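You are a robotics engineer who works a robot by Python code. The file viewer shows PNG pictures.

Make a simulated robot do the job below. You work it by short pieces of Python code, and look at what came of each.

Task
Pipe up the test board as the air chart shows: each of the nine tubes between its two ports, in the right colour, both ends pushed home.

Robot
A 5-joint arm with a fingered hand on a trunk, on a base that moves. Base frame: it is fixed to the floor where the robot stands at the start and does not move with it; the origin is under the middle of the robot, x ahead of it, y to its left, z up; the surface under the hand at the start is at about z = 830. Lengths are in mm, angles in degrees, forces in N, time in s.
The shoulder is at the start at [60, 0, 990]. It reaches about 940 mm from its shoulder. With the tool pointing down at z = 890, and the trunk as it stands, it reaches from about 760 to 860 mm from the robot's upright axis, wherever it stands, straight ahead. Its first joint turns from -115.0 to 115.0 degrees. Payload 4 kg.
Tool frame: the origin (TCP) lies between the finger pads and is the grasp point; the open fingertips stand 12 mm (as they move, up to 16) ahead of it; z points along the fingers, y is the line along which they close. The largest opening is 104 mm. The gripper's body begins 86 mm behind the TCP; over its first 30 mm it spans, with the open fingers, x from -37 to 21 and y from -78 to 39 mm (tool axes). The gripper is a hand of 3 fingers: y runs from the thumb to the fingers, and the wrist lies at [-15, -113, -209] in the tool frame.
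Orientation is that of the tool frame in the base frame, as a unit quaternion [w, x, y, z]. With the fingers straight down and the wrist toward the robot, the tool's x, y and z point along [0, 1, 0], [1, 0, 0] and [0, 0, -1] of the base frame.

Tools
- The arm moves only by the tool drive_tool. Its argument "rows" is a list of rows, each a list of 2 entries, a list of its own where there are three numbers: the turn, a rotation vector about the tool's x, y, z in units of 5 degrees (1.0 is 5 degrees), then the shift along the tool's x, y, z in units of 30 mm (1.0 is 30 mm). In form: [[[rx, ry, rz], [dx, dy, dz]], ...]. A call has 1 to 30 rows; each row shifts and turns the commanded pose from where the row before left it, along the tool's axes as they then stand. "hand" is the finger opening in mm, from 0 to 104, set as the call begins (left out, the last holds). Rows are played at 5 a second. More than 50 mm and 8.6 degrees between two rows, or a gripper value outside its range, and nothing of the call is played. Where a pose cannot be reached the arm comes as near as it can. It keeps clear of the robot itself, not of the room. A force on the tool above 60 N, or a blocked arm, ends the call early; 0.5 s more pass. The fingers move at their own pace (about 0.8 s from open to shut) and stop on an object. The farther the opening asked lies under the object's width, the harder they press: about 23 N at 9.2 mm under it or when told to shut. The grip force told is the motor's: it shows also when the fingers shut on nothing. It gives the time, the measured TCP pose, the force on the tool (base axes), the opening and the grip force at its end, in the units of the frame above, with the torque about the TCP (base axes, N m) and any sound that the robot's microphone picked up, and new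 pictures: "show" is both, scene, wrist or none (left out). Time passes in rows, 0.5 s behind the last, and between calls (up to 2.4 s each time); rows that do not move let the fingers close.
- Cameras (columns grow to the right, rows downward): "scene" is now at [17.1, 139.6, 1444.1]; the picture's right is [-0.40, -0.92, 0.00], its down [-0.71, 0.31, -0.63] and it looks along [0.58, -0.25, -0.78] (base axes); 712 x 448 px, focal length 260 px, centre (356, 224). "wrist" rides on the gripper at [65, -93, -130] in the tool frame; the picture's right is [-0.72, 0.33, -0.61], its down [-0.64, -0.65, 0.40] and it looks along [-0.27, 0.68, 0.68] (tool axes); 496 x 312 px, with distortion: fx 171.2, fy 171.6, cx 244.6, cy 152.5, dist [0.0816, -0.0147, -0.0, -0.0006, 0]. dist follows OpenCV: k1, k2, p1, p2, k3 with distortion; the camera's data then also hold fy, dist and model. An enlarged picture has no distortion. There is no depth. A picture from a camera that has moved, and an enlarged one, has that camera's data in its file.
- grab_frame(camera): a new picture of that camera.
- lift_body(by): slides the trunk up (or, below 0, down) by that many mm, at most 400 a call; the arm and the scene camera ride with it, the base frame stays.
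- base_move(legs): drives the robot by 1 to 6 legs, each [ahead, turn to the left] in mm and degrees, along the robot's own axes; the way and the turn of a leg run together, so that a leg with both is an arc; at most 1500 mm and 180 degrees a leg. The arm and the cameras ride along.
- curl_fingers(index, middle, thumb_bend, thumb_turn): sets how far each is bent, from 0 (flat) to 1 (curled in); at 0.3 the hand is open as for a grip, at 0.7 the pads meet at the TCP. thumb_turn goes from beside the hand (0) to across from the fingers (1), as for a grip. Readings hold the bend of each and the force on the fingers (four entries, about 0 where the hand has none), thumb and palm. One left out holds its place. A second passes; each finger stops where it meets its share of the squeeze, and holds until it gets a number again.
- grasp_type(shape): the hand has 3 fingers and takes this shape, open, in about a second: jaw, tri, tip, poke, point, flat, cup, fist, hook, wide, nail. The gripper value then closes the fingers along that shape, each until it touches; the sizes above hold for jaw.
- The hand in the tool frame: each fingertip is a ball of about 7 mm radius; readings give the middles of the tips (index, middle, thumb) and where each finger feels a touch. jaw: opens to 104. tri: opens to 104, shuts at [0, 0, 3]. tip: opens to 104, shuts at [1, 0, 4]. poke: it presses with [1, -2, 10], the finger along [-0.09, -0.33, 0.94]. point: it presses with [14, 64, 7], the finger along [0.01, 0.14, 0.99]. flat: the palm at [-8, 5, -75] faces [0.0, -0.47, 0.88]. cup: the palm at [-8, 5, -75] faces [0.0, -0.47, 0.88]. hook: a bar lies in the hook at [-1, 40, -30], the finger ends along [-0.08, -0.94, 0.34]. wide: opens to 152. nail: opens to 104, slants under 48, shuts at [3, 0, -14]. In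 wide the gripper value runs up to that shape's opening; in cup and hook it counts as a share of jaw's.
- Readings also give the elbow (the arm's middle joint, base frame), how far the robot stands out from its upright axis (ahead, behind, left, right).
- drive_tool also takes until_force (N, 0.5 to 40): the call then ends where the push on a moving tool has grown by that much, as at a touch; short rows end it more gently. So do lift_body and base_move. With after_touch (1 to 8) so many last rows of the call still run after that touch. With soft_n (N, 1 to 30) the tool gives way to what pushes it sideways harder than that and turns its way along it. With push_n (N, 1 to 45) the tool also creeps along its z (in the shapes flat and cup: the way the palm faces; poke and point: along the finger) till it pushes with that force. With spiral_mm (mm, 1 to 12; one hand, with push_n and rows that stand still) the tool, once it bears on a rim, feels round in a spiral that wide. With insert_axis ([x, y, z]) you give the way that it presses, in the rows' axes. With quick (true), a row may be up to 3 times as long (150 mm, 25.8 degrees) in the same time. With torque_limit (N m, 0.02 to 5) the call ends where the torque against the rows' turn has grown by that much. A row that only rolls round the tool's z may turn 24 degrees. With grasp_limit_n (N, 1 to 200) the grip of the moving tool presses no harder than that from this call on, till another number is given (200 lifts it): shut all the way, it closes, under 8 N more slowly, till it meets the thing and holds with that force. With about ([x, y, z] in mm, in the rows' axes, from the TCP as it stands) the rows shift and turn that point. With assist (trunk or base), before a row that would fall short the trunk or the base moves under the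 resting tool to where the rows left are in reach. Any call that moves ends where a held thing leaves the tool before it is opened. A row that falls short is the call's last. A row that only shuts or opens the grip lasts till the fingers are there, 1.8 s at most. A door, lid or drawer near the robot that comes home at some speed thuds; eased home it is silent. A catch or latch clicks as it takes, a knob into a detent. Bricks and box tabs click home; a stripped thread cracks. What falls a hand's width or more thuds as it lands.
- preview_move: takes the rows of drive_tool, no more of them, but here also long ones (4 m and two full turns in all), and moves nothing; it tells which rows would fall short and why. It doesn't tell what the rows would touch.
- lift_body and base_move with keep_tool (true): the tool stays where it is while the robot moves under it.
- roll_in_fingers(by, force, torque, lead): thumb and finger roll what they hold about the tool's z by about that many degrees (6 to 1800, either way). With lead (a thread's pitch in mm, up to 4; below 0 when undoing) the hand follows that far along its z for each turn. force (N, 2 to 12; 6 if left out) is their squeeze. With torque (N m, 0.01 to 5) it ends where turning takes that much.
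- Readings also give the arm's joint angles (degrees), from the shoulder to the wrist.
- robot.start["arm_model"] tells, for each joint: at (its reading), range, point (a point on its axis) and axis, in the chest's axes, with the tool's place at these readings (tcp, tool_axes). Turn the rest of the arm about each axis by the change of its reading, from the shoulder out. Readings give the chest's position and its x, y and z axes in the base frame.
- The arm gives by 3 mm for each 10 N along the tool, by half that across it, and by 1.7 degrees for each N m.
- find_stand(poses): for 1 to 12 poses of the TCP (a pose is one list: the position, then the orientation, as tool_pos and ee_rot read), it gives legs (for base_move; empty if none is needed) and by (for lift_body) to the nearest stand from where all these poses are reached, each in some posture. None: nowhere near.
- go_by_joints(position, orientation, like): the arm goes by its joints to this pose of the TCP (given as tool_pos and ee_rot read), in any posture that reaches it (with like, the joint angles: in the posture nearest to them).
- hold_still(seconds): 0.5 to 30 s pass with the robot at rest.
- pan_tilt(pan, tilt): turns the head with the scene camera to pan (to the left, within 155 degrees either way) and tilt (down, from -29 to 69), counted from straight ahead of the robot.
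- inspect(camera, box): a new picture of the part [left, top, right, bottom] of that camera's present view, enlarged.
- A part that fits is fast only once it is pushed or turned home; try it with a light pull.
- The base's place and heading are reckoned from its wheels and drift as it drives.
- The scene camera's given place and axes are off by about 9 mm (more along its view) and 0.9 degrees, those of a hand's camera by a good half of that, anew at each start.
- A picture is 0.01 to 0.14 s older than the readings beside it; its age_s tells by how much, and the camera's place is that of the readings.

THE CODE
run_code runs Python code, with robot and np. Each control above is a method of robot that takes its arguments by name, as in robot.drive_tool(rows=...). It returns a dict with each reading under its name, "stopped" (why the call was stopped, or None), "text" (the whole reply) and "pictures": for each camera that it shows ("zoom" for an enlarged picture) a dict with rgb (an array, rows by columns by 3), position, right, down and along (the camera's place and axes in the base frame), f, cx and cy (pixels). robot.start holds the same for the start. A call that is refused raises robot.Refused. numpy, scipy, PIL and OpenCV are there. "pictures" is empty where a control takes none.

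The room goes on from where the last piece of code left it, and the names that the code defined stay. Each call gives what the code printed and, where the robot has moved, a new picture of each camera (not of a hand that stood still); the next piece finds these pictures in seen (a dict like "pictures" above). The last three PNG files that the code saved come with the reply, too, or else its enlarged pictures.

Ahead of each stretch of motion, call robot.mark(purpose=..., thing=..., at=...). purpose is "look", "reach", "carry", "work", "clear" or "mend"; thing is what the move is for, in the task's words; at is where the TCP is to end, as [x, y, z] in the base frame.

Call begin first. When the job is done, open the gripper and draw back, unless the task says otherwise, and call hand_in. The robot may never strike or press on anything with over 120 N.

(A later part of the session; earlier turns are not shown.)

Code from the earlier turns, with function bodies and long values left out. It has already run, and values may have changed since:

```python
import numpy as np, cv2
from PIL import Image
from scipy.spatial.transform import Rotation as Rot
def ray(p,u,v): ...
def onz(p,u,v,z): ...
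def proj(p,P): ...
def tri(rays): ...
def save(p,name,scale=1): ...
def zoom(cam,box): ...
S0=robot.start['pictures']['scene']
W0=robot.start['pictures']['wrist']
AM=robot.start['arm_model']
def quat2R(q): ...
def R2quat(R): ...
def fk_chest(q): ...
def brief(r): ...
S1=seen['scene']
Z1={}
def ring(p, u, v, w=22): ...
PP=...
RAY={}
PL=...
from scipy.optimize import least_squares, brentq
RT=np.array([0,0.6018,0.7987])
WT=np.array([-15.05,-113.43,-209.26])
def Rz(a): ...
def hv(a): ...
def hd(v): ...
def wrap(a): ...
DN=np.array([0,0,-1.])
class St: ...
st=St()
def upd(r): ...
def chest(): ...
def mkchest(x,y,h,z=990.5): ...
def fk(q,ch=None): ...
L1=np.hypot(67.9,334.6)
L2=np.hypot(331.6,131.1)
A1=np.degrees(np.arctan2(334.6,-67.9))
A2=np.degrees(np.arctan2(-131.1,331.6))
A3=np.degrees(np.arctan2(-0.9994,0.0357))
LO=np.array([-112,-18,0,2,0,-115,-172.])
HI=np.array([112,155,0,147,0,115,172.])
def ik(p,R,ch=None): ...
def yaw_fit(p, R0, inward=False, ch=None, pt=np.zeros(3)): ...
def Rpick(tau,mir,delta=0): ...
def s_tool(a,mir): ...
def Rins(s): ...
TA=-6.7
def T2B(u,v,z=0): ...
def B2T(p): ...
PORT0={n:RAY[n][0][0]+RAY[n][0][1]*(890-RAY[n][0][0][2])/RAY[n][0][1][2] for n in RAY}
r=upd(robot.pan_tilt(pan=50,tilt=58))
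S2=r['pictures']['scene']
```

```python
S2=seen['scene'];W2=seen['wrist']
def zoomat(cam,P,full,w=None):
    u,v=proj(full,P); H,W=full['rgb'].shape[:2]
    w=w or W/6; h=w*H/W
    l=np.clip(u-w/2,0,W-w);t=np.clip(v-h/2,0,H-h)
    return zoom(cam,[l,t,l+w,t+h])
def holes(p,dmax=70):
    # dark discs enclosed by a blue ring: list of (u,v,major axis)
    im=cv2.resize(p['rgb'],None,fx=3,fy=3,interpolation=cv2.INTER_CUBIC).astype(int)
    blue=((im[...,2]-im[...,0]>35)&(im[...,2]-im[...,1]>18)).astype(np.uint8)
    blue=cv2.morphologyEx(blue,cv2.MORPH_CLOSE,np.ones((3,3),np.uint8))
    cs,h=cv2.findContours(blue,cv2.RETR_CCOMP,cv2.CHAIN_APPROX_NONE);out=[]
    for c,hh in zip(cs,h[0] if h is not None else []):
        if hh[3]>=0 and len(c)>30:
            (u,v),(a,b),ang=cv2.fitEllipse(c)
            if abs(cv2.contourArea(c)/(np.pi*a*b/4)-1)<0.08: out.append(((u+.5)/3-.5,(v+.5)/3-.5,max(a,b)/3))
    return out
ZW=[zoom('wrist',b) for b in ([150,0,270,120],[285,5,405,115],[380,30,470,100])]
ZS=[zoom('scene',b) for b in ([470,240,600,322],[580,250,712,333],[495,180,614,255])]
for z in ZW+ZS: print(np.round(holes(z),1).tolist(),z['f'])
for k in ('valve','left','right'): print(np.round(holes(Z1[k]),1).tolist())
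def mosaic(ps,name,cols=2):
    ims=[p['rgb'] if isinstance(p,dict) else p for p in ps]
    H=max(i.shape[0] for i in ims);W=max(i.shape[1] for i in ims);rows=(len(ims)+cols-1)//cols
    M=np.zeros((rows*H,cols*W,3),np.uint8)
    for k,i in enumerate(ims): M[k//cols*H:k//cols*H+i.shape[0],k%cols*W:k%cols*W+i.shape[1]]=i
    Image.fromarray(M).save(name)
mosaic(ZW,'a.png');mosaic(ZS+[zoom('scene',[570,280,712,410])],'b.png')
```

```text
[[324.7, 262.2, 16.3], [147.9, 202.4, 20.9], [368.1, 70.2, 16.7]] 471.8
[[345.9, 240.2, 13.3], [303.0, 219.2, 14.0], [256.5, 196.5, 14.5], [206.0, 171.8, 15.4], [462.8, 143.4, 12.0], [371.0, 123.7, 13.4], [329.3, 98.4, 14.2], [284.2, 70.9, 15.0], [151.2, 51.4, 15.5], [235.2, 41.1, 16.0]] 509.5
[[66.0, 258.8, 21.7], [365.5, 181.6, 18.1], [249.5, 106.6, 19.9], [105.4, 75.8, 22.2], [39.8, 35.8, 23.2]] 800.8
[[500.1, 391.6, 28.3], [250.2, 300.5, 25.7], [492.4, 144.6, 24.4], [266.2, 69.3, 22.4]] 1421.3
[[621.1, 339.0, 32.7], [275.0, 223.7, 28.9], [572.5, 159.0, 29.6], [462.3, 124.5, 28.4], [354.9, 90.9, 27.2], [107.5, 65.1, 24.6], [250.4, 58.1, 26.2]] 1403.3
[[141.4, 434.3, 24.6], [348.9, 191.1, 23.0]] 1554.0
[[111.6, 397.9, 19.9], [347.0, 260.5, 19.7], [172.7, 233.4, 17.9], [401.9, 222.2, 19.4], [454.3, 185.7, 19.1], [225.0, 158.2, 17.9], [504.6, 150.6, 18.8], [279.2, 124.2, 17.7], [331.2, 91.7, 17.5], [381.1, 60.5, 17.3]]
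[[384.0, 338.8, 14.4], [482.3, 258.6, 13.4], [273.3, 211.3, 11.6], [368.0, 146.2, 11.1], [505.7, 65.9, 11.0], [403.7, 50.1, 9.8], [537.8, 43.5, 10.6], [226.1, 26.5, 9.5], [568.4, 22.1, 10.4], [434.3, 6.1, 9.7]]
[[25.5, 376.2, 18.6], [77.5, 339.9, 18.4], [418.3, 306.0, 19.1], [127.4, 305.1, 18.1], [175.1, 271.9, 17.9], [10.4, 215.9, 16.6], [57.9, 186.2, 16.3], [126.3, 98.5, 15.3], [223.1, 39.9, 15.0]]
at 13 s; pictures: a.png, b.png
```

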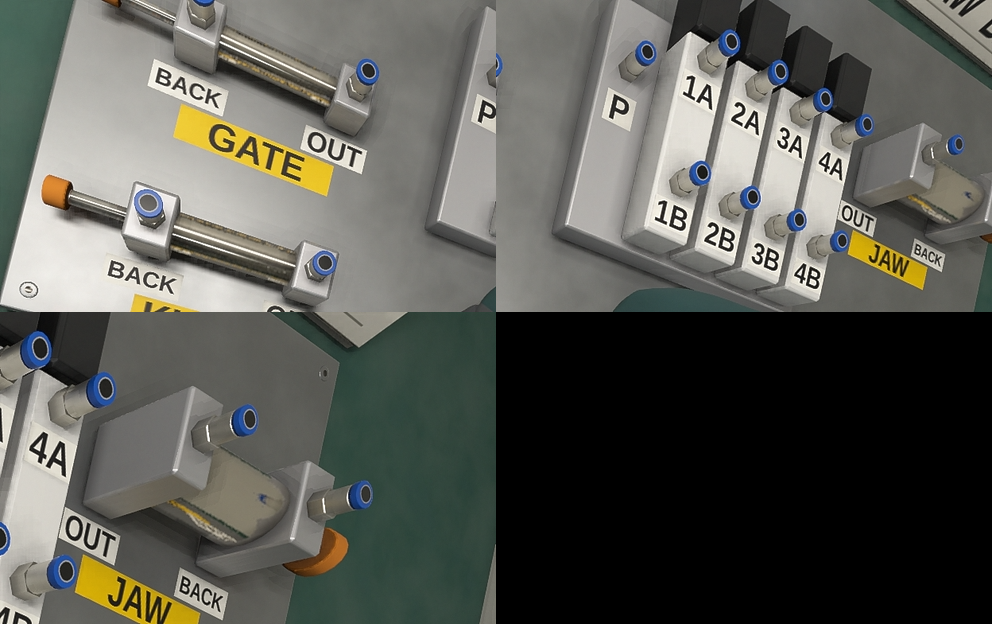

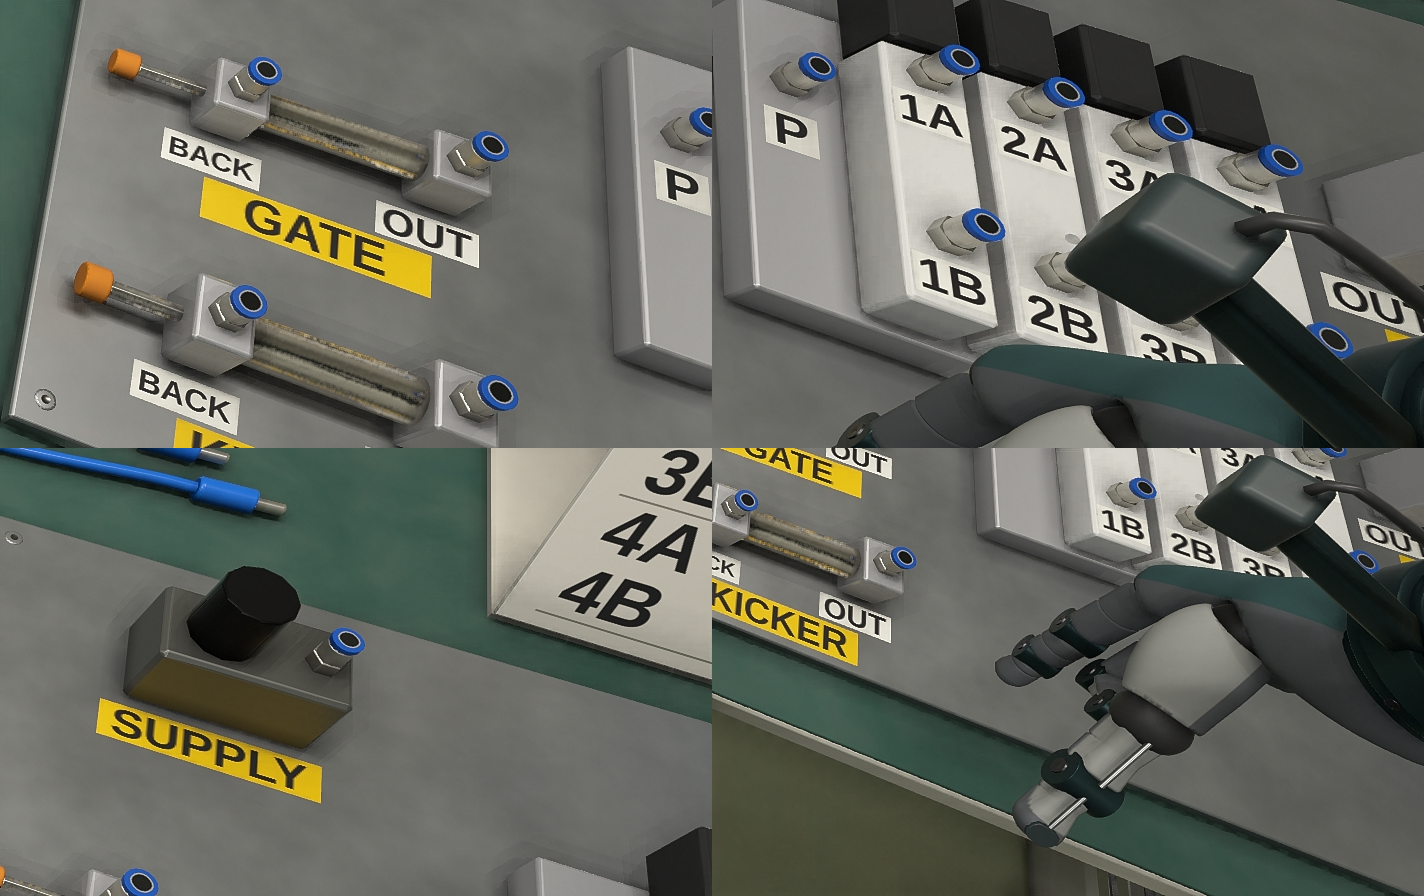

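```python
OBS=[]   # (cam,stand,picid,pos,R,x,y,name,sigma)
STAND=2
PW={n:B2T(p) for n,p in PORT0.items()}
CAL={'scene':np.zeros(6),'wrist':np.zeros(6)}
STP={0:np.array([0,0,-TA]),1:np.array([0,0,-TA]),2:np.array([0,0,-TA])}   # base frame -> world(board) frame per stand
def camR(p): 
    M=np.c_[p['right'],p['down'],p['along']];U,_,V=np.linalg.svd(M);return U@V
def b2w(P,k=None):
    s=STP[STAND if k is None else k]; return Rz(s[2])@np.array(P,float)+[s[0],s[1],0]
def w2b(P,k=None):
    s=STP[STAND if k is None else k]; return Rz(-s[2])@(np.array(P,float)-[s[0],s[1],0])
def fix(p,cam):
    R=camR(p);e=CAL[cam];R2=R@Rot.from_rotvec(np.radians(e[3:])).as_matrix()
    q=dict(p);q['position']=np.array(p['position'])+R@e[:3];q['right'],q['down'],q['along']=R2.T;return q
def nxy(p,u,v):
    o,d=ray(p,u,v);R=camR(p);c=R.T@d;return c[0]/c[2],c[1]/c[2]
def addobs(p,cam,k,name,u,v,sig=0.0004):
    x,y=nxy(p,u,v);OBS.append((cam,k,np.array(p['position'],float),camR(p),x,y,name,sig))
def autoobs(p,cam,k,tol=16,verbose=True):
    q=fix(p,cam);got=[]
    for u,v,a in holes(p):
        o,d=ray(q,u,v);best=min(PW,key=lambda n:np.linalg.norm(np.cross(w2b(PW[n],k)-o,d)))
        e=np.linalg.norm(np.cross(w2b(PW[best],k)-o,d))
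        if e<tol and best not in [g[0] for g in got]: addobs(p,cam,k,best,u,v);got.append((best,round(e,1)))
    if verbose: print(cam,got)
    return got
for k in ('valve','left','right'): autoobs(Z1[k],'scene',1)
addobs(Z1['right'],'scene',1,'PB',513.3,229.9)
lab=[['KO','KB','GO'],['4B','3B','2B','1B','JO','4A','3A','2A','P','1A'],['4B','JB','JO','4A','3A'],['KO','KB','GO','GB'],['4B','1B','4A','3A','2A','P','1A'],['GB','SUP']]
for z,l,c in zip(ZW+ZS,lab,['wrist']*3+['scene']*3):
    for (u,v,a),n in zip(holes(z),l): addobs(z,c,2,n,u,v)
addobs(z3_ if False else W0,'wrist',0,'KB',345.3,240.2,0.003) if False else None
def BA(verbose=True,fixpts=False):
    names=list(PW);ks=sorted(set(o[1] for o in OBS))
    poses={}
    for o in OBS: poses.setdefault((o[0],o[1],tuple(np.round(o[2],0))),len(poses))
    pi=np.array([poses[(o[0],o[1],tuple(np.round(o[2],0)))] for o in OBS])
    ci=np.array([o[0]=='wrist' for o in OBS],int);ki=np.array([ks.index(o[1]) for o in OBS]);ni=np.array([names.index(o[6]) for o in OBS])
    pos=np.array([o[2] for o in OBS]);Rn=np.array([o[3] for o in OBS]);xy=np.array([[o[4],o[5]] for o in OBS]);sg=np.array([o[7] for o in OBS])
    P0=np.array([PW[n] for n in names]);S0_=np.array([STP[k] for k in ks]);npz=len(poses)
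    x0=np.r_[CAL['scene'],CAL['wrist'],S0_.ravel(),P0.ravel(),np.zeros(npz*6)]
    def un(x):
        a=12+3*len(ks);b=a+3*len(names);return x[:12].reshape(2,6),x[12:a].reshape(-1,3),x[a:b].reshape(-1,3),x[b:].reshape(-1,6)
    I={n:i for i,n in enumerate(names)}
    def f(x,raw=False):
        C,S,P,E=un(x);e=C[ci]+E[pi];s=S[ki];Q=P[ni]-np.c_[s[:,:2],np.zeros(len(s))]
        c,sn=np.cos(np.radians(s[:,2])),np.sin(np.radians(s[:,2]));Q=np.c_[c*Q[:,0]+sn*Q[:,1],-sn*Q[:,0]+c*Q[:,1],Q[:,2]]
        L=np.einsum('nji,nj->ni',Rn,Q-pos)-e[:,:3];L=Rot.from_rotvec(np.radians(e[:,3:])).inv().apply(L)
        d=L[:,:2]/L[:,2:]-xy
        if raw: return d*L[:,2:]
        pr=[C[0]/[5,5,8,.5,.5,.5],C[1]/[3,3,4,.3,.3,.3],(E/[.3,.3,.3,.05,.05,.05]).ravel(),((S-S0_)/[50,50,5]).ravel(),((P-P0)/100).ravel()]
        V=[I[n] for n in ('1A','2A','3A','4A','1B','2B','3B','4B')]
        pr+=[(P[V,2]-P[V,2].mean())/.1]+[np.array([P[I[a+'O'],2]-P[I[a+'B'],2]])/.1 for a in 'GKJP']
        pr+=[np.array([P[I['1A'],0]-P[I['4A'],0],P[I['1B'],0]-455,P[I['1B'],1]+430])/.1]
        pr+=[np.array([P[I[a+'O'],0]-P[I[a+'B'],0]])/.3 for a in 'GKJP']
        pr+=[np.array([(P[I['PO'],2]-P[I['KO'],2])/10])]
        return np.concatenate([(d/sg[:,None]).ravel()]+pr)
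    so=least_squares(f,x0,loss='soft_l1',f_scale=2.,x_scale='jac',max_nfev=40);C,S,P,E=un(so.x)
    CAL['scene'],CAL['wrist']=C[0].copy(),C[1].copy()
    for k,s in zip(ks,S): STP[k]=s.copy()
    for n,p in zip(names,P): PW[n]=p.copy()
    if verbose:
        d=np.linalg.norm(f(so.x,True),axis=1);sd=np.sqrt(np.diag(np.linalg.pinv(so.jac.T@so.jac)))
        print('res mm rms %.2f max %.2f n %d'%(np.sqrt((d**2).mean()),d.max(),len(d)),'cal',CAL,'sd',sd[:12],'stand',STP[ks[-1]])
BA()
for n,p in PW.items(): print(n,p,w2b(p))
ZP=[zoom('scene',[305,232,424,307]),zoom('scene',[355,95,474,170])]
```

```text
scene [('GO', np.float64(0.0)), ('1B', np.float64(0.0)), ('P', np.float64(0.0)), ('2B', np.float64(0.0)), ('3B', np.float64(0.0)), ('1A', np.float64(0.0)), ('4B', np.float64(0.0)), ('2A', np.float64(0.0)), ('3A', np.float64(0.0)), ('4A', np.float64(0.0))]
scene [('KB', np.float64(0.0)), ('KO', np.float64(0.0)), ('GB', np.float64(0.0)), ('GO', np.float64(0.2)), ('1B', np.float64(0.2)), ('P', np.float64(0.3)), ('2B', np.float64(0.3)), ('SUP', np.float64(0.0)), ('3B', np.float64(0.3)), ('1A', np.float64(0.2))]
scene [('1B', np.float64(0.0)), ('2B', np.float64(0.0)), ('PO', np.float64(0.0)), ('3B', np.float64(0.0)), ('4B', np.float64(0.0)), ('3A', np.float64(0.0)), ('4A', np.float64(0.0)), ('JO', np.float64(0.0)), ('JB', np.float64(0.0))]
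res mm rms 0.07 max 0.23 n 61 cal {'scene': array([-4.19,  5.38, 13.21, -0.02,  0.21,  0.3 ]), 'wrist': array([ 1.96, -1.51, -3.16, -0.35, -0.04, -0.19])} sd [4.6  3.42 5.47 0.13 0.19 0.23 2.95 2.7  4.08 0.13 0.11 0.27] stand [  1.84 -15.98   6.12]
P [ 523.02 -395.01  869.27] [ 477.83 -432.41  869.27]
1A [ 529.13 -429.96  893.99] [ 480.17 -467.81  893.99]
2A [ 529.1  -466.92  893.99] [ 476.21 -504.56  893.99]
3A [ 529.12 -503.91  894.  ] [ 472.28 -541.34  894.  ]
4A [ 529.13 -540.89  893.99] [ 468.35 -578.11  893.99]
1B [ 455.   -430.    893.99] [ 406.46 -459.95  893.99]
2B [ 455.01 -467.    893.99] [ 402.53 -496.74  893.99]
3B [ 455.02 -503.98  893.98] [ 398.6  -533.51  893.98]
4B [ 455.   -540.94  893.99] [ 394.64 -570.26  893.99]
GO [ 471.23 -306.41  875.89] [ 435.77 -338.8   875.89]
SUP [ 615.73 -284.94  885.73] [ 581.74 -332.84  885.73]
GB [ 471.27 -218.02  875.9 ] [ 445.23 -250.91  875.9 ]
KO [ 363.3  -306.55  879.87] [ 328.44 -327.43  879.87]
KB [ 363.28 -218.22  879.87] [ 337.84 -239.6   879.87]
JO [ 554.08 -629.63  891.67] [ 483.71 -669.01  891.67]
JB [ 554.08 -718.02  891.67] [ 474.29 -756.89  891.67]
PO [ 374.89 -634.12  880.32] [ 305.05 -654.37  880.32]
PB [ 374.94 -723.    880.32] [ 295.63 -742.75  880.32]
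at 13 s; pictures: 031_zoom.png, 032_zoom.png
```

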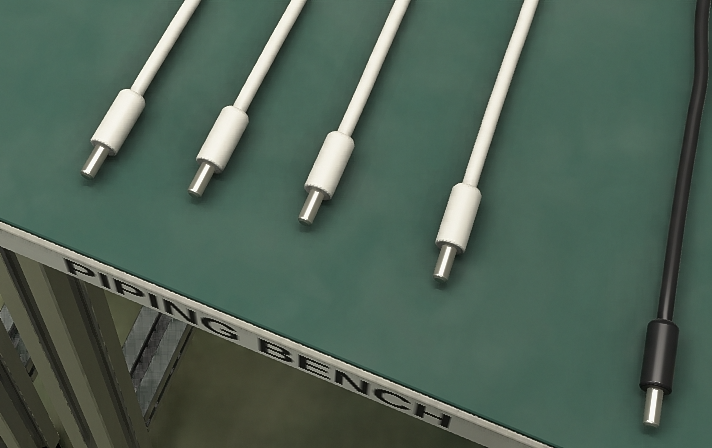

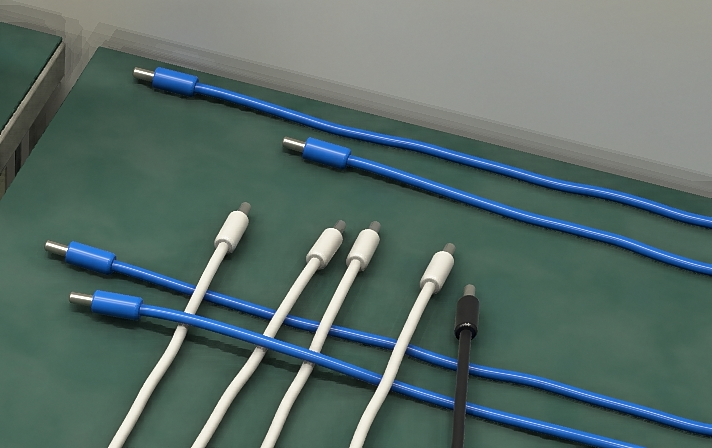

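```python
def wray(p,cam,k,u,v):
    o,d=ray(fix(p,cam),u,v);return b2w(o,k),Rz(STP[k][2])@d
for n,a,b in [('w1F',(285,222),(232,232)),('w2F',(386,164),(325,247)),('w3F',(421,137),(363,249)),('w4F',(499,102),(437,271)),('b3L',(155,369),(91,258)),('b4L',(226,388),(117,306)),('b1L',(102,141),(175,82)),('b2L',(314,87),(326,153))]:
    print(n,tri([wray(Z1['blueL'],'scene',1,*a),wray(ZP[1],'scene',2,*b)]))
q=fix(ZP[0],'scene')
for n,(a,b,c) in dict(w1=((88,175),(103,147),(132,96)),w2=((194,192),(209,163),(236,113)),w3=((305,220),(319,189),(341,137)),w4=((441,279),(451,244),(466,189)),k=((652,424),(656,385),(662,325))).items():
    A,B,C=[onz(q,*x,835) for x in (a,b,c)]
    print(n,(B+C)/2,'hd',round(hd(A-C),1),'stem',round(np.linalg.norm(A-B),1),'sleeve',round(np.linalg.norm(B-C),1))
def tips(): return [st.p+st.R@np.array(t) for t in st.r['fingertips']]
def draw(p,cam,pts,rad=None,scale=2,col=(255,0,0)):
    q=fix(p,cam);im=cv2.resize(p['rgb'],None,fx=scale,fy=scale,interpolation=cv2.INTER_CUBIC).copy()
    for P in pts:
        u,v=(proj(q,P)+.0)*scale
        if not(-1e4<u<1e4 and -1e4<v<1e4): continue
        cv2.drawMarker(im,(int(u),int(v)),col,cv2.MARKER_CROSS,8,1)
        if rad:
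            o=q['position'];d=(P-o)/np.linalg.norm(P-o);e1=np.cross(d,[.3,.2,1]);e1/=np.linalg.norm(e1);e2=np.cross(d,e1)
            c=np.array([proj(q,P+rad*(np.cos(t)*e1+np.sin(t)*e2))*scale for t in np.linspace(0,6.283,40)]).astype(np.int32)
            cv2.polylines(im,[c],True,col,1)
    return im
T=tips()
a=zoomat('wrist',T[0],W2);b=zoomat('wrist',T[2],W2);c=zoom('scene',[570,315,689,400])
mosaic([draw(a,'wrist',T,7),draw(b,'wrist',T,7),draw(c,'scene',T,7,1.4)],'a.png')
```

```text
w1F (array([809.02, 190.32, 831.77]), [0.2092530776229038, 0.20925307762300369])
w2F (array([812.74, 136.77, 835.21]), [0.4468206296409818, 0.44682062964092645])
w3F (array([822.34, 116.91, 832.84]), [0.44377510350916466, 0.44377510350907234])
w4F (array([822.73,  73.86, 831.05]), [0.4511498152486213, 0.4511498152485411])
b3L (array([754.92, 256.11, 834.  ]), [0.02478374475473585, 0.024783744754595688])
b4L (array([723.09, 228.57, 834.62]), [0.11856941946131243, 0.11856941946126485])
b1L (array([925.01, 265.96, 834.52]), [0.03289618041844933, 0.03289618041857338])
b2L (array([897.76, 160.79, 832.03]), [0.28163333562031667, 0.2816333356202254])
w1 [336.12 190.16 835.  ] hd 172.8 stem 13.6 sleeve 25.7
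w2 [341.38 145.91 835.  ] hd 172.0 stem 14.0 sleeve 25.0
w3 [343.23 100.18 835.  ] hd 174.4 stem 14.6 sleeve 24.9
w4 [335.45  44.22 835.  ] hd 179.1 stem 15.2 sleeve 24.7
k [302.25 -42.54 835.  ] hd -175.9 stem 15.0 sleeve 23.9
at 13 s; pictures: a.png
```

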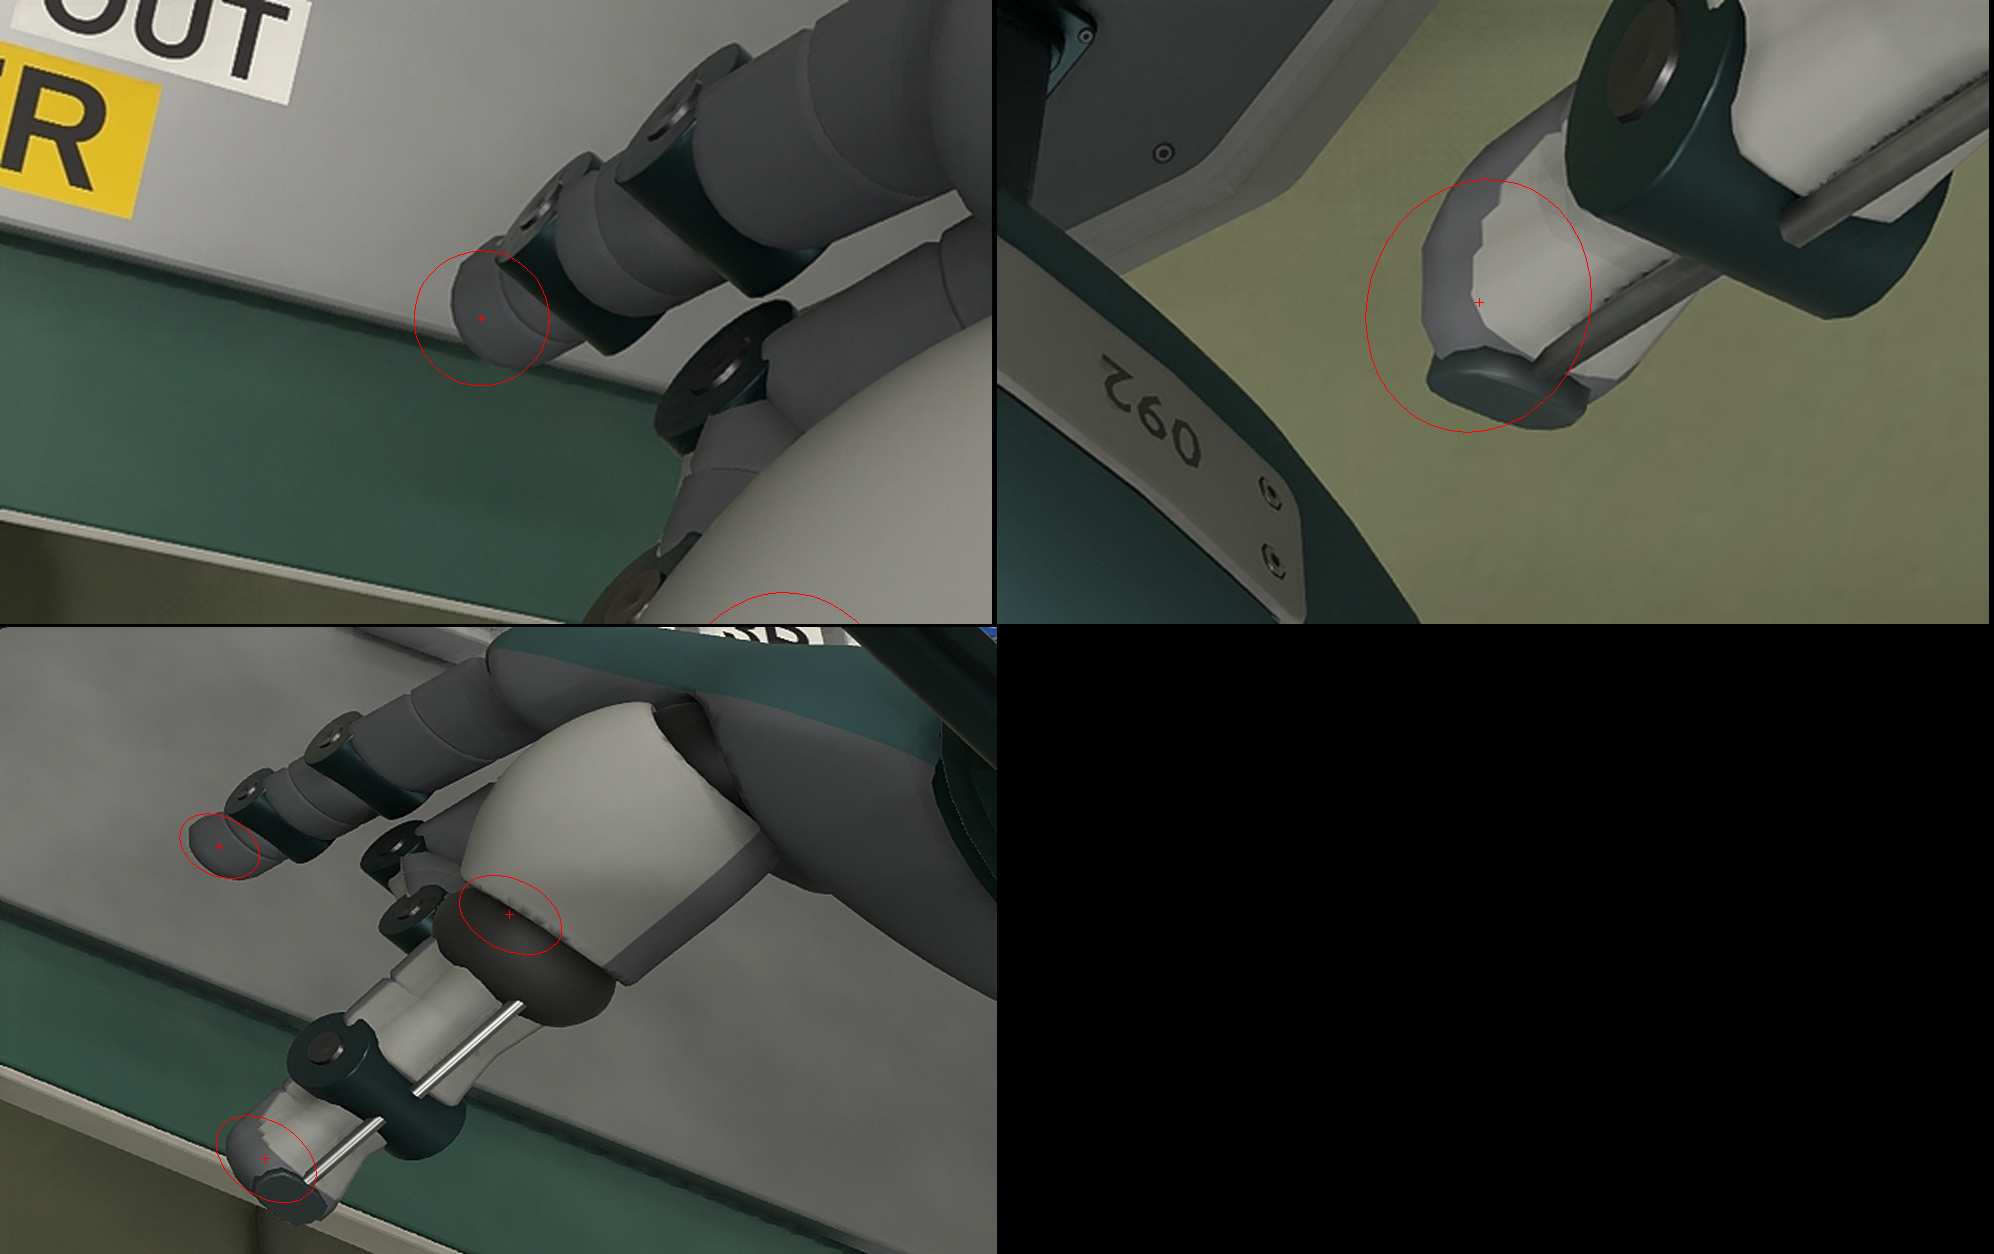

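```python
FOBS=[]
def addfix(p,cam,P,u,v,smm=0.8):
    x,y=nxy(p,u,v);R=camR(p);L=R.T@(P-p['position']);FOBS.append((cam,L,x,y,smm/L[2]))
addfix(a_:=zoomat('wrist',T[0],W2),'wrist',T[0],257.5,152.5);addfix(zoomat('wrist',T[2],W2),'wrist',T[2],272,142)
c=zoom('scene',[570,315,689,400]);addfix(c,'scene',T[0],158.6,158.6,1.2);addfix(c,'scene',T[2],196,385,1.2)
def BA(verbose=True,recent=None):
    OB=OBS if recent is None else [o for o in OBS if o[1]<=2 or o[1]>STAND-recent]
    names=list(PW);ks=sorted(set(o[1] for o in OB))
    poses={}
    for o in OB: poses.setdefault((o[0],o[1],tuple(np.round(o[2],0))),len(poses))
    pi=np.array([poses[(o[0],o[1],tuple(np.round(o[2],0)))] for o in OB])
    ci=np.array([o[0]=='wrist' for o in OB],int);ki=np.array([ks.index(o[1]) for o in OB]);ni=np.array([names.index(o[6]) for o in OB])
    pos=np.array([o[2] for o in OB]);Rn=np.array([o[3] for o in OB]);xy=np.array([[o[4],o[5]] for o in OB]);sg=np.array([o[7] for o in OB])
    P0=np.array([PW[n] for n in names]);S0_=np.array([STP[k] for k in ks]);npz=len(poses)
    x0=np.r_[CAL['scene'],CAL['wrist'],S0_.ravel(),P0.ravel(),np.zeros(npz*6)]
    def un(x):
        a=12+3*len(ks);b=a+3*len(names);return x[:12].reshape(2,6),x[12:a].reshape(-1,3),x[a:b].reshape(-1,3),x[b:].reshape(-1,6)
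    I={n:i for i,n in enumerate(names)}
    def f(x,raw=False):
        C,S,P,E=un(x);e=C[ci]+E[pi];s=S[ki];Q=P[ni]-np.c_[s[:,:2],np.zeros(len(s))]
        c,sn=np.cos(np.radians(s[:,2])),np.sin(np.radians(s[:,2]));Q=np.c_[c*Q[:,0]+sn*Q[:,1],-sn*Q[:,0]+c*Q[:,1],Q[:,2]]
        L=np.einsum('nji,nj->ni',Rn,Q-pos)-e[:,:3];L=Rot.from_rotvec(np.radians(e[:,3:])).inv().apply(L)
        d=L[:,:2]/L[:,2:]-xy
        if raw: return d*L[:,2:]
        pr=[C[0]/[5,5,8,.5,.5,.5],C[1]/[3,3,4,.3,.3,.3],(E/[.3,.3,.3,.05,.05,.05]).ravel(),((S-S0_)/[50,50,5]).ravel(),((P-P0)/100).ravel()]
        V=[I[n] for n in ('1A','2A','3A','4A','1B','2B','3B','4B')]
        pr+=[(P[V,2]-P[V,2].mean())/.1]+[np.array([P[I[a+'O'],2]-P[I[a+'B'],2]])/.1 for a in 'GKJP']
        pr+=[np.array([P[I['1A'],0]-P[I['4A'],0],P[I['1B'],0]-455,P[I['1B'],1]+430])/.1]
        pr+=[np.array([P[I[a+'O'],0]-P[I[a+'B'],0]])/.3 for a in 'GKJP']
        pr+=[np.array([(P[I['PO'],2]-P[I['KO'],2])/10])]
        for cam,L,x_,y_,s_ in FOBS:
            e=C[int(cam=='wrist')];L=Rot.from_rotvec(np.radians(e[3:])).inv().apply(L-e[:3]);pr.append((L[:2]/L[2]-[x_,y_])/s_)
        return np.concatenate([(d/sg[:,None]).ravel()]+pr)
    so=least_squares(f,x0,loss='soft_l1',f_scale=2.,x_scale='jac',max_nfev=40);C,S,P,E=un(so.x)
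    CAL['scene'],CAL['wrist']=C[0].copy(),C[1].copy()
    for k,s in zip(ks,S): STP[k]=s.copy()
    for n,p in zip(names,P): PW[n]=p.copy()
    if verbose:
        d=np.linalg.norm(f(so.x,True),axis=1);sd=np.sqrt(np.diag(np.linalg.pinv(so.jac.T@so.jac)))
        print('res mm rms %.2f max %.2f n %d'%(np.sqrt((d**2).mean()),d.max(),len(d)),'cal',CAL,'sd',sd[:12],'stand',STP[ks[-1]])
BA();print(PW['4B'],w2b(PW['4B']))
for n,a,b in [('w1F',(285,222),(232,232)),('w4F',(499,102),(437,271)),('b3L',(155,369),(91,258)),('b1L',(102,141),(175,82)),('b2L',(314,87),(326,153))]:
    print(n,tri([wray(Z1['blueL'],'scene',1,*a),wray(ZP[1],'scene',2,*b)]))
# orientation parameters: th = pitch of roll axis below the outward horizontal, ps = joint 7
R00=fk_chest(np.array([0,AM['at'][1],0,AM['at'][3],0,AM['at'][5],0.]))[1]
def Rof(az,th,ps):
    return Rz(az)@Rot.from_euler('y',th+A3,degrees=True).as_matrix()@R00@Rot.from_rotvec(RT/np.linalg.norm(RT)*np.radians(ps)).as_matrix()
def shoulder(ch=None):
    cp,cR=ch or chest();return cp+cR@np.array([60,0,0.])
def pose_of(p,th,ps,pt=np.zeros(3),ch=None):
    d=np.array(p,float)-shoulder(ch);off=(Rof(0,th,ps)@(pt-WT))[1]
    az=hd(d)-np.degrees(np.arcsin(off/np.hypot(d[0],d[1])));R=Rof(az,th,ps);return np.array(p,float)-R@pt,R
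def par_of(p,R,ch=None):
    w=p+R@WT-shoulder(ch);az=hd(w);r=R@RT;th=np.degrees(np.arctan2(-r[2],r@hv(az)));th=(th+90)%360-90
    x0=Rof(az,th,0)[:,0];x=R[:,0];return th,np.degrees(np.arctan2(np.cross(x0,x)@r/np.linalg.norm(r),x0@x))
def rows_of(poses,p0=None,R0=None):
    p,R=(st.p,st.R) if p0 is None else (p0,R0);rows=[]
    for p2,R2 in poses:
        rows.append([(np.degrees(Rot.from_matrix(R.T@R2).as_rotvec())/5).tolist(),(R.T@(p2-p)/30).tolist()]);p,R=p2,R2
    return rows
from scipy.interpolate import PchipInterpolator
def plan(wps,vmm=42,vdeg=7.6,ease=True):
    # wps: list of (x,y,z,th,ps) for the TCP; smooth path from the present pose
    W=np.array([np.r_[st.p,par_of(st.p,st.R)]]+[np.array(w,float) for w in wps])
    d=np.diff(W,axis=0);s=np.r_[0,np.cumsum(np.maximum(np.linalg.norm(d[:,:3],axis=1)/vmm,np.linalg.norm(d[:,3:],axis=1)/vdeg)+1e-6)]
    F=PchipInterpolator(s,W) if len(W)>2 else (lambda t:W[0]+np.outer(np.atleast_1d(t)/s[-1],W[1]-W[0]))
    ts=np.linspace(0,s[-1],300);X=F(ts);PS=[pose_of(x[:3],x[3],x[4]) for x in X]
    c=np.r_[0,np.cumsum([max(np.linalg.norm(b[0]-a[0])/vmm,np.degrees(Rot.from_matrix(a[1].T@b[1]).magnitude())/vdeg) for a,b in zip(PS,PS[1:])])]
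    n=max(1,int(np.ceil(c[-1]+(1.4 if ease and c[-1]>1.5 else 0))));w=np.ones(n)
    if ease and n>=3: w[0]=.55;w[-1]=.35
    if ease and n>=5: w[-2]=.75
    tt=np.interp(np.cumsum(w)/w.sum()*c[-1],c,ts)
    return [pose_of(x[:3],x[3],x[4]) for x in F(tt)]
def wp(p,R): return np.r_[p,par_of(np.array(p,float),R)]
def check(poses):
    Q=np.array([ik(p,R)[0] for p,R in poses]);ok=[ik(p,R)[2] for p,R in poses]
    print('n',len(poses),'all ok',all(ok),'qmin',Q.min(0).round(),'qmax',Q.max(0).round());return all(ok)
G=np.array([0.5,0,5.])
def plugpose(q,a,b,c,z):
    A,B,C=[onz(q,*x,z) for x in (a,b,c)];s=(A-C)/np.linalg.norm(A-C);return (B+C)/2,s
ZT=830
C4,s4=plugpose(fix(ZP[0],'scene'),(441,279),(451,244),(466,189),ZT+6);print(C4,hd(s4))
for tau in (40,45,50):
    for de in (-6,0,6):
        R=yaw_fit(C4,Rpick(tau,False,de),True,pt=G);print(tau,de,R.T@s4,ik(C4-R@G,R)[::2],'cam h',(R@np.array([65,-93,-130]))[2].round())
```

```text
res mm rms 0.07 max 0.23 n 61 cal {'scene': array([-2.35,  6.33, 18.22, -0.07,  0.29,  0.34]), 'wrist': array([-1.22, -0.7 , -4.54, -0.39, -0.04, -0.13])} sd [3.23 2.5  3.67 0.12 0.17 0.2  0.66 0.72 1.45 0.12 0.11 0.23] stand [  5.94 -22.18   6.17]
[ 455.   -539.18  898.09] [ 390.86 -562.29  898.09]
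w1F (array([804.06, 180.16, 835.9 ]), [0.17579343344378667, 0.1757934334436672])
w4F (array([817.64,  65.48, 835.14]), [0.1254711105795843, 0.1254711105796586])
b3L (array([750.69, 244.92, 838.22]), [0.44598570883416533, 0.4459857088341384])
b1L (array([918.21, 254.58, 838.58]), [0.4512378953165845, 0.4512378953165327])
b2L (array([891.5 , 151.06, 836.08]), [0.08704590422423394, 0.08704590422437818])
[334.97  41.97 836.  ] 179.07282772850758
40 -6 [-0.76  0.19  0.61] (array([-67.09,  42.22,   0.  ,  87.05,   0.  ,  98.56, 120.39]), True) cam h 67.0
40 0 [-0.74  0.24  0.62] (array([-67.53,  45.14,   0.  ,  83.67,   0.  , 103.48, 125.64]), True) cam h 58.0
40 6 [-0.72  0.28  0.64] (array([-67.95,  48.31,   0.  ,  80.06,   0.  , 108.57, 130.28]), True) cam h 48.0
45 -6 [-0.71  0.16  0.69] (array([-66.72,  45.12,   0.  ,  83.82,   0.  , 102.41, 115.78]), True) cam h 55.0
45 0 [-0.69  0.2   0.69] (array([-67.14,  47.88,   0.  ,  80.67,   0.  , 107.08, 121.03]), True) cam h 46.0
45 6 [-0.67  0.24  0.7 ] (array([-67.54,  50.87,   0.  ,  77.3 ,   0.  , 111.92, 125.76]), True) cam h 36.0
50 -6 [-0.65  0.13  0.75] (array([-66.41,  48.13,   0.  ,  80.52,   0.  , 106.36, 111.56]), True) cam h 43.0
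50 0 [-0.63  0.17  0.75] (array([-66.8 ,  50.74,   0.  ,  77.57,   0.  , 110.8 , 116.78]), True) cam h 34.0
50 6 [-0.61  0.2   0.76] (array([-67.18,  53.57,   0.  ,  74.42,   0.  , 115.42, 121.56]), False) cam h 24.0
at 13 s; pictures: 036_zoom.png, 037_zoom.png, 038_zoom.png
```

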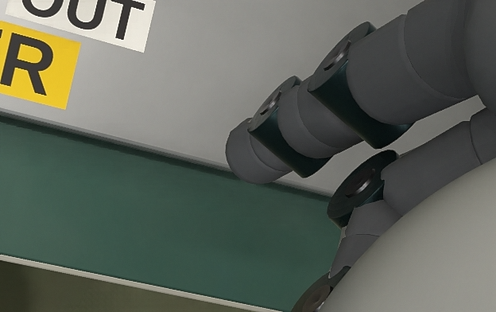

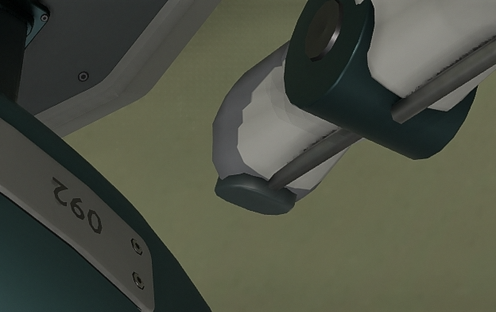

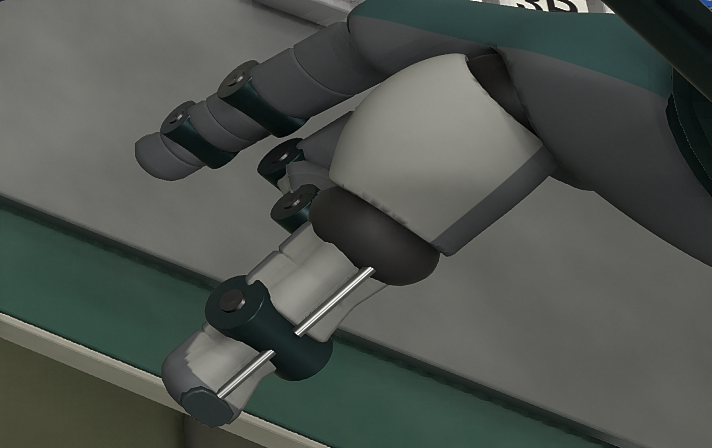

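```python
def go(poses,**kw):
    r=None;rows=rows_of(poses)
    for i in range(0,len(rows),30):
        r=upd(robot.drive_tool(rows=rows[i:i+30],**kw))
        if r['stopped']: break
    p,R=poses[-1]
    print('t %.0f'%r['clock'],'stop',r['stopped'],'pos',st.p,'err',st.p-p,'rot err %.1f'%np.degrees(Rot.from_matrix(R.T@st.R).magnitude()),'F',r['wrist_force'],'gap',r['finger_gap'],'grip',r['grip_force'])
    return r
Rg=yaw_fit(C4,Rpick(45,False,-2),True,pt=G);pg=C4-Rg@G
pre=pg+[0,0,40]
P=plan([[290,-140,975,115,55],wp(pre,Rg)]);check(P)
print(robot.preview_move(rows=rows_of(P))['text'])
robot.mark(purpose='reach',thing='white tube',at=pg.tolist())
r=go(P,hand=30);print(r['text'])
```

```text
n 14 all ok True qmin [-67. -16.   0.  81.   0.  64.   6.] qmax [ -4.  43.   0. 134.   0. 110. 119.]
every row is in reach
fingertips at the last pose, as now bent (base frame): [[326.0, -16.0, 876.0], [366.0, 38.0, 919.0], [350.0, 100.0, 880.0]]
t 16 stop None pos [336.9  40.7 878.1] err [-1.16 -0.48 -1.79] rot err 0.3 F [0.2, 1.2, -0.5] gap 27.4 grip 0.1
clock: 16.1
tool_pos: [336.9, 40.7, 878.1]
ee_rot: [-0.055, 0.92, -0.091, -0.378]
wrist_force: [0.2, 1.2, -0.5]
ft_torque: [-0.02, 0.01, -0.03]
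finger_gap: 27.4
grip_force: 0.1
shape: tip
bend: [0.58, 0.93, 0.59, 1.0]
finger forces: [0.0, 0.0, 0.1, 0.0, 0.2, 0.0]
fingertips: [[-0.3, 21.7, 4.0], [-9.4, -3.7, -46.7], [0.2, -22.7, 2.6]]
joint angles: [-66.9, 43.4, 0.0, 81.1, 0.0, 109.8, 119.4]
elbow: [235.8, -58.8, 1210.2]
joints allow a turn about the tool's z of: [0.0, 0.0]
trunk travel left (down, up): [-503.0, 487.0]
robot x, y, heading: [-32.2, -171.9, -32.8]
stands out: [341.0, 286.0, 593.0, 326.0]
chest position: [-31.4, -169.2, 990.4]
chest axes: [[0.8381, -0.5455, -0.0001], [0.5455, 0.8381, -0.0001], [0.0002, 0.0, 1.0]]
head pan, tilt: [49.9, 57.9]
at 16 s; pictures: scene, wrist
```

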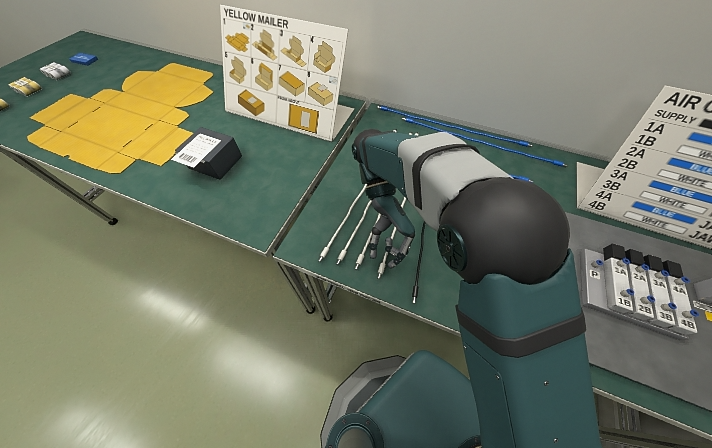

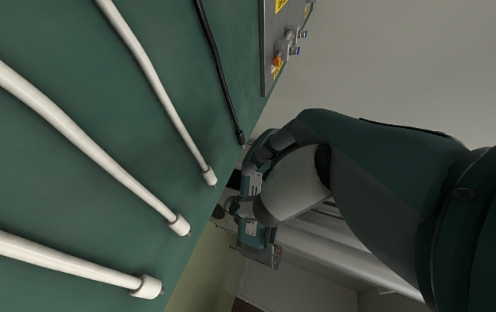

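```python
def cyl(im,q,c,s,scale,col=(255,0,0),L=25,D=12,Ls=14,Ds=6.5):
    s=s/np.linalg.norm(s);e1=np.cross(s,[.1,.2,1]);e1/=np.linalg.norm(e1);e2=np.cross(s,e1)
    for t,d in ((-L/2,D),(L/2,D),(L/2+Ls,Ds)):
        pts=np.array([proj(q,c+t*s+d/2*(np.cos(a)*e1+np.sin(a)*e2))*scale for a in np.linspace(0,6.283,30)]).astype(np.int32)
        cv2.polylines(im,[pts],True,col,1)
    return im
def view(P,cams=('wrist','scene'),plug=None,pts=(),wd=(None,None),name='a.png',tipsr=None):
    out=[];Z={}
    for cam,w in zip(cams,wd):
        full=robot.grab_frame(camera=cam)['pictures'][cam];z=zoomat(cam,P,fix(full,cam),w);Z[cam]=z
        sc=2 if cam=='wrist' else 1.39
        im=draw(z,cam,list(pts),None,sc)
        if tipsr: im=draw(z,cam,tips(),tipsr,sc,(0,255,255))
        if plug is not None: cyl(im,fix(z,cam),plug[0],plug[1],sc)
        out.append(im)
    mosaic(out,name);return Z
Z=view(C4+[0,0,15],plug=(C4,s4),wd=(110,None),tipsr=7)
print(st.p,st.R)
```

```text
[336.9  40.7 878.1] [[ 0.7  -0.21 -0.69]
 [-0.13 -0.98  0.17]
 [-0.71 -0.03 -0.71]]
at 16 s; pictures: a.png
```

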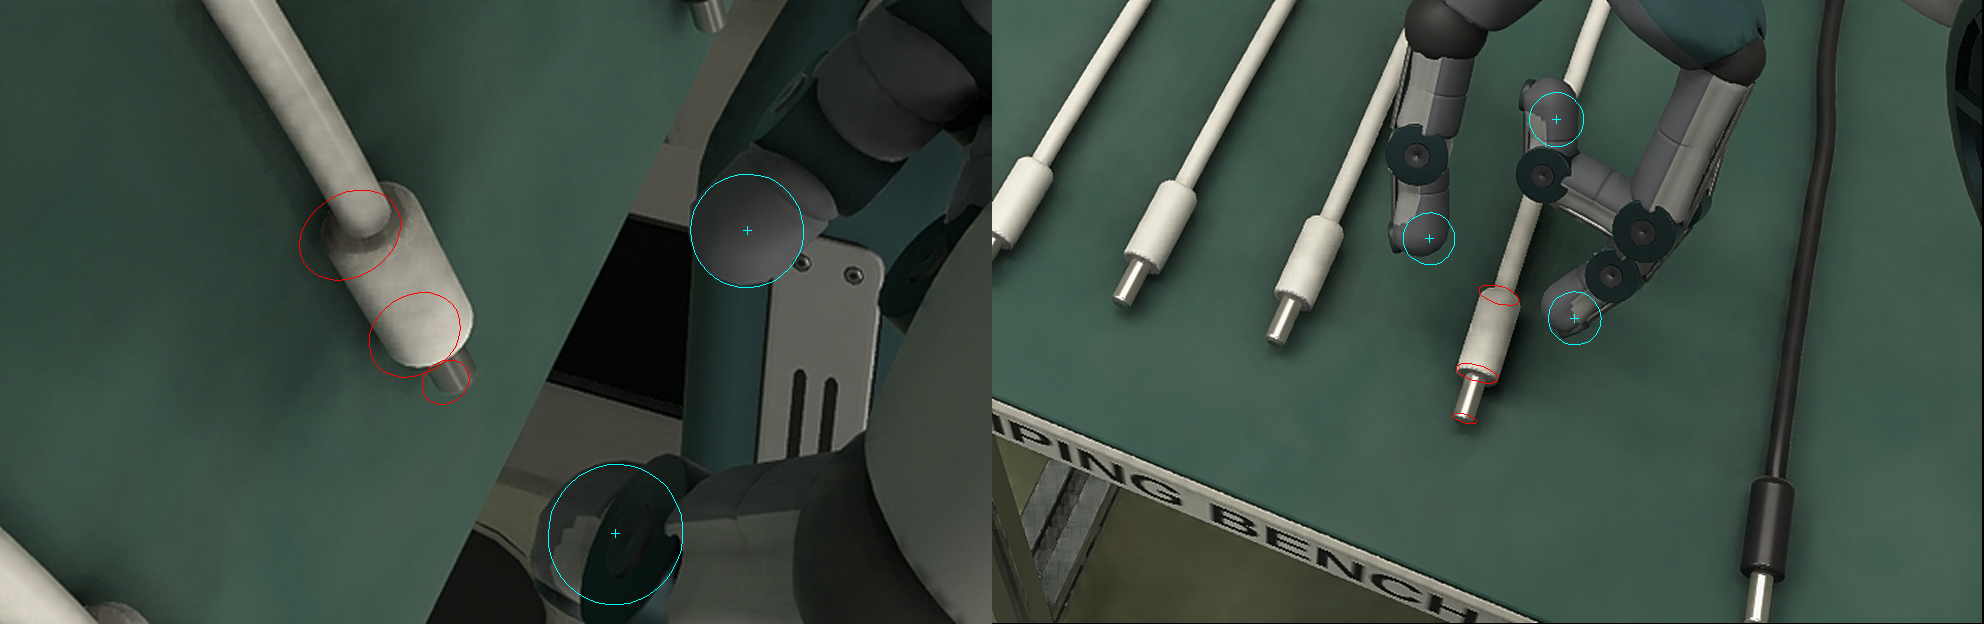

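```python
G=np.array([0,-0.5,3.5])
tg=C4+1.0*s4+[0.5,-0.5,0];tg[2]=835
pg=tg-Rg@G
robot.mark(purpose='reach',thing='white tube',at=pg.tolist())
r=go(plan([wp(pg,Rg)],vmm=10,ease=False),until_force=2.5)
print([t.round(1) for t in tips()],r['finger forces'])
Z=view(C4,plug=(C4,s4),wd=(110,None),tipsr=7)
```

```text
t 18 stop stopped in row 5: the force on the tool changed by as much as was asked; the commanded pose now lies on the row's line, as far along as the tool got pos [337.6  39.  843.4] err [ 0.83 -1.4   5.94] rot err 0.2 F [0.8, -0.7, 2.3] gap 27.7 grip 0.0
[array([330.1,  18.5, 840.1]), array([364. ,  35.9, 883.1]), array([340.7,  61.6, 842.2])] [2.1, 0.1, 0.1, 0.0, 0.1, 0.0]
at 18 s; pictures: scene, wrist, a.png
```

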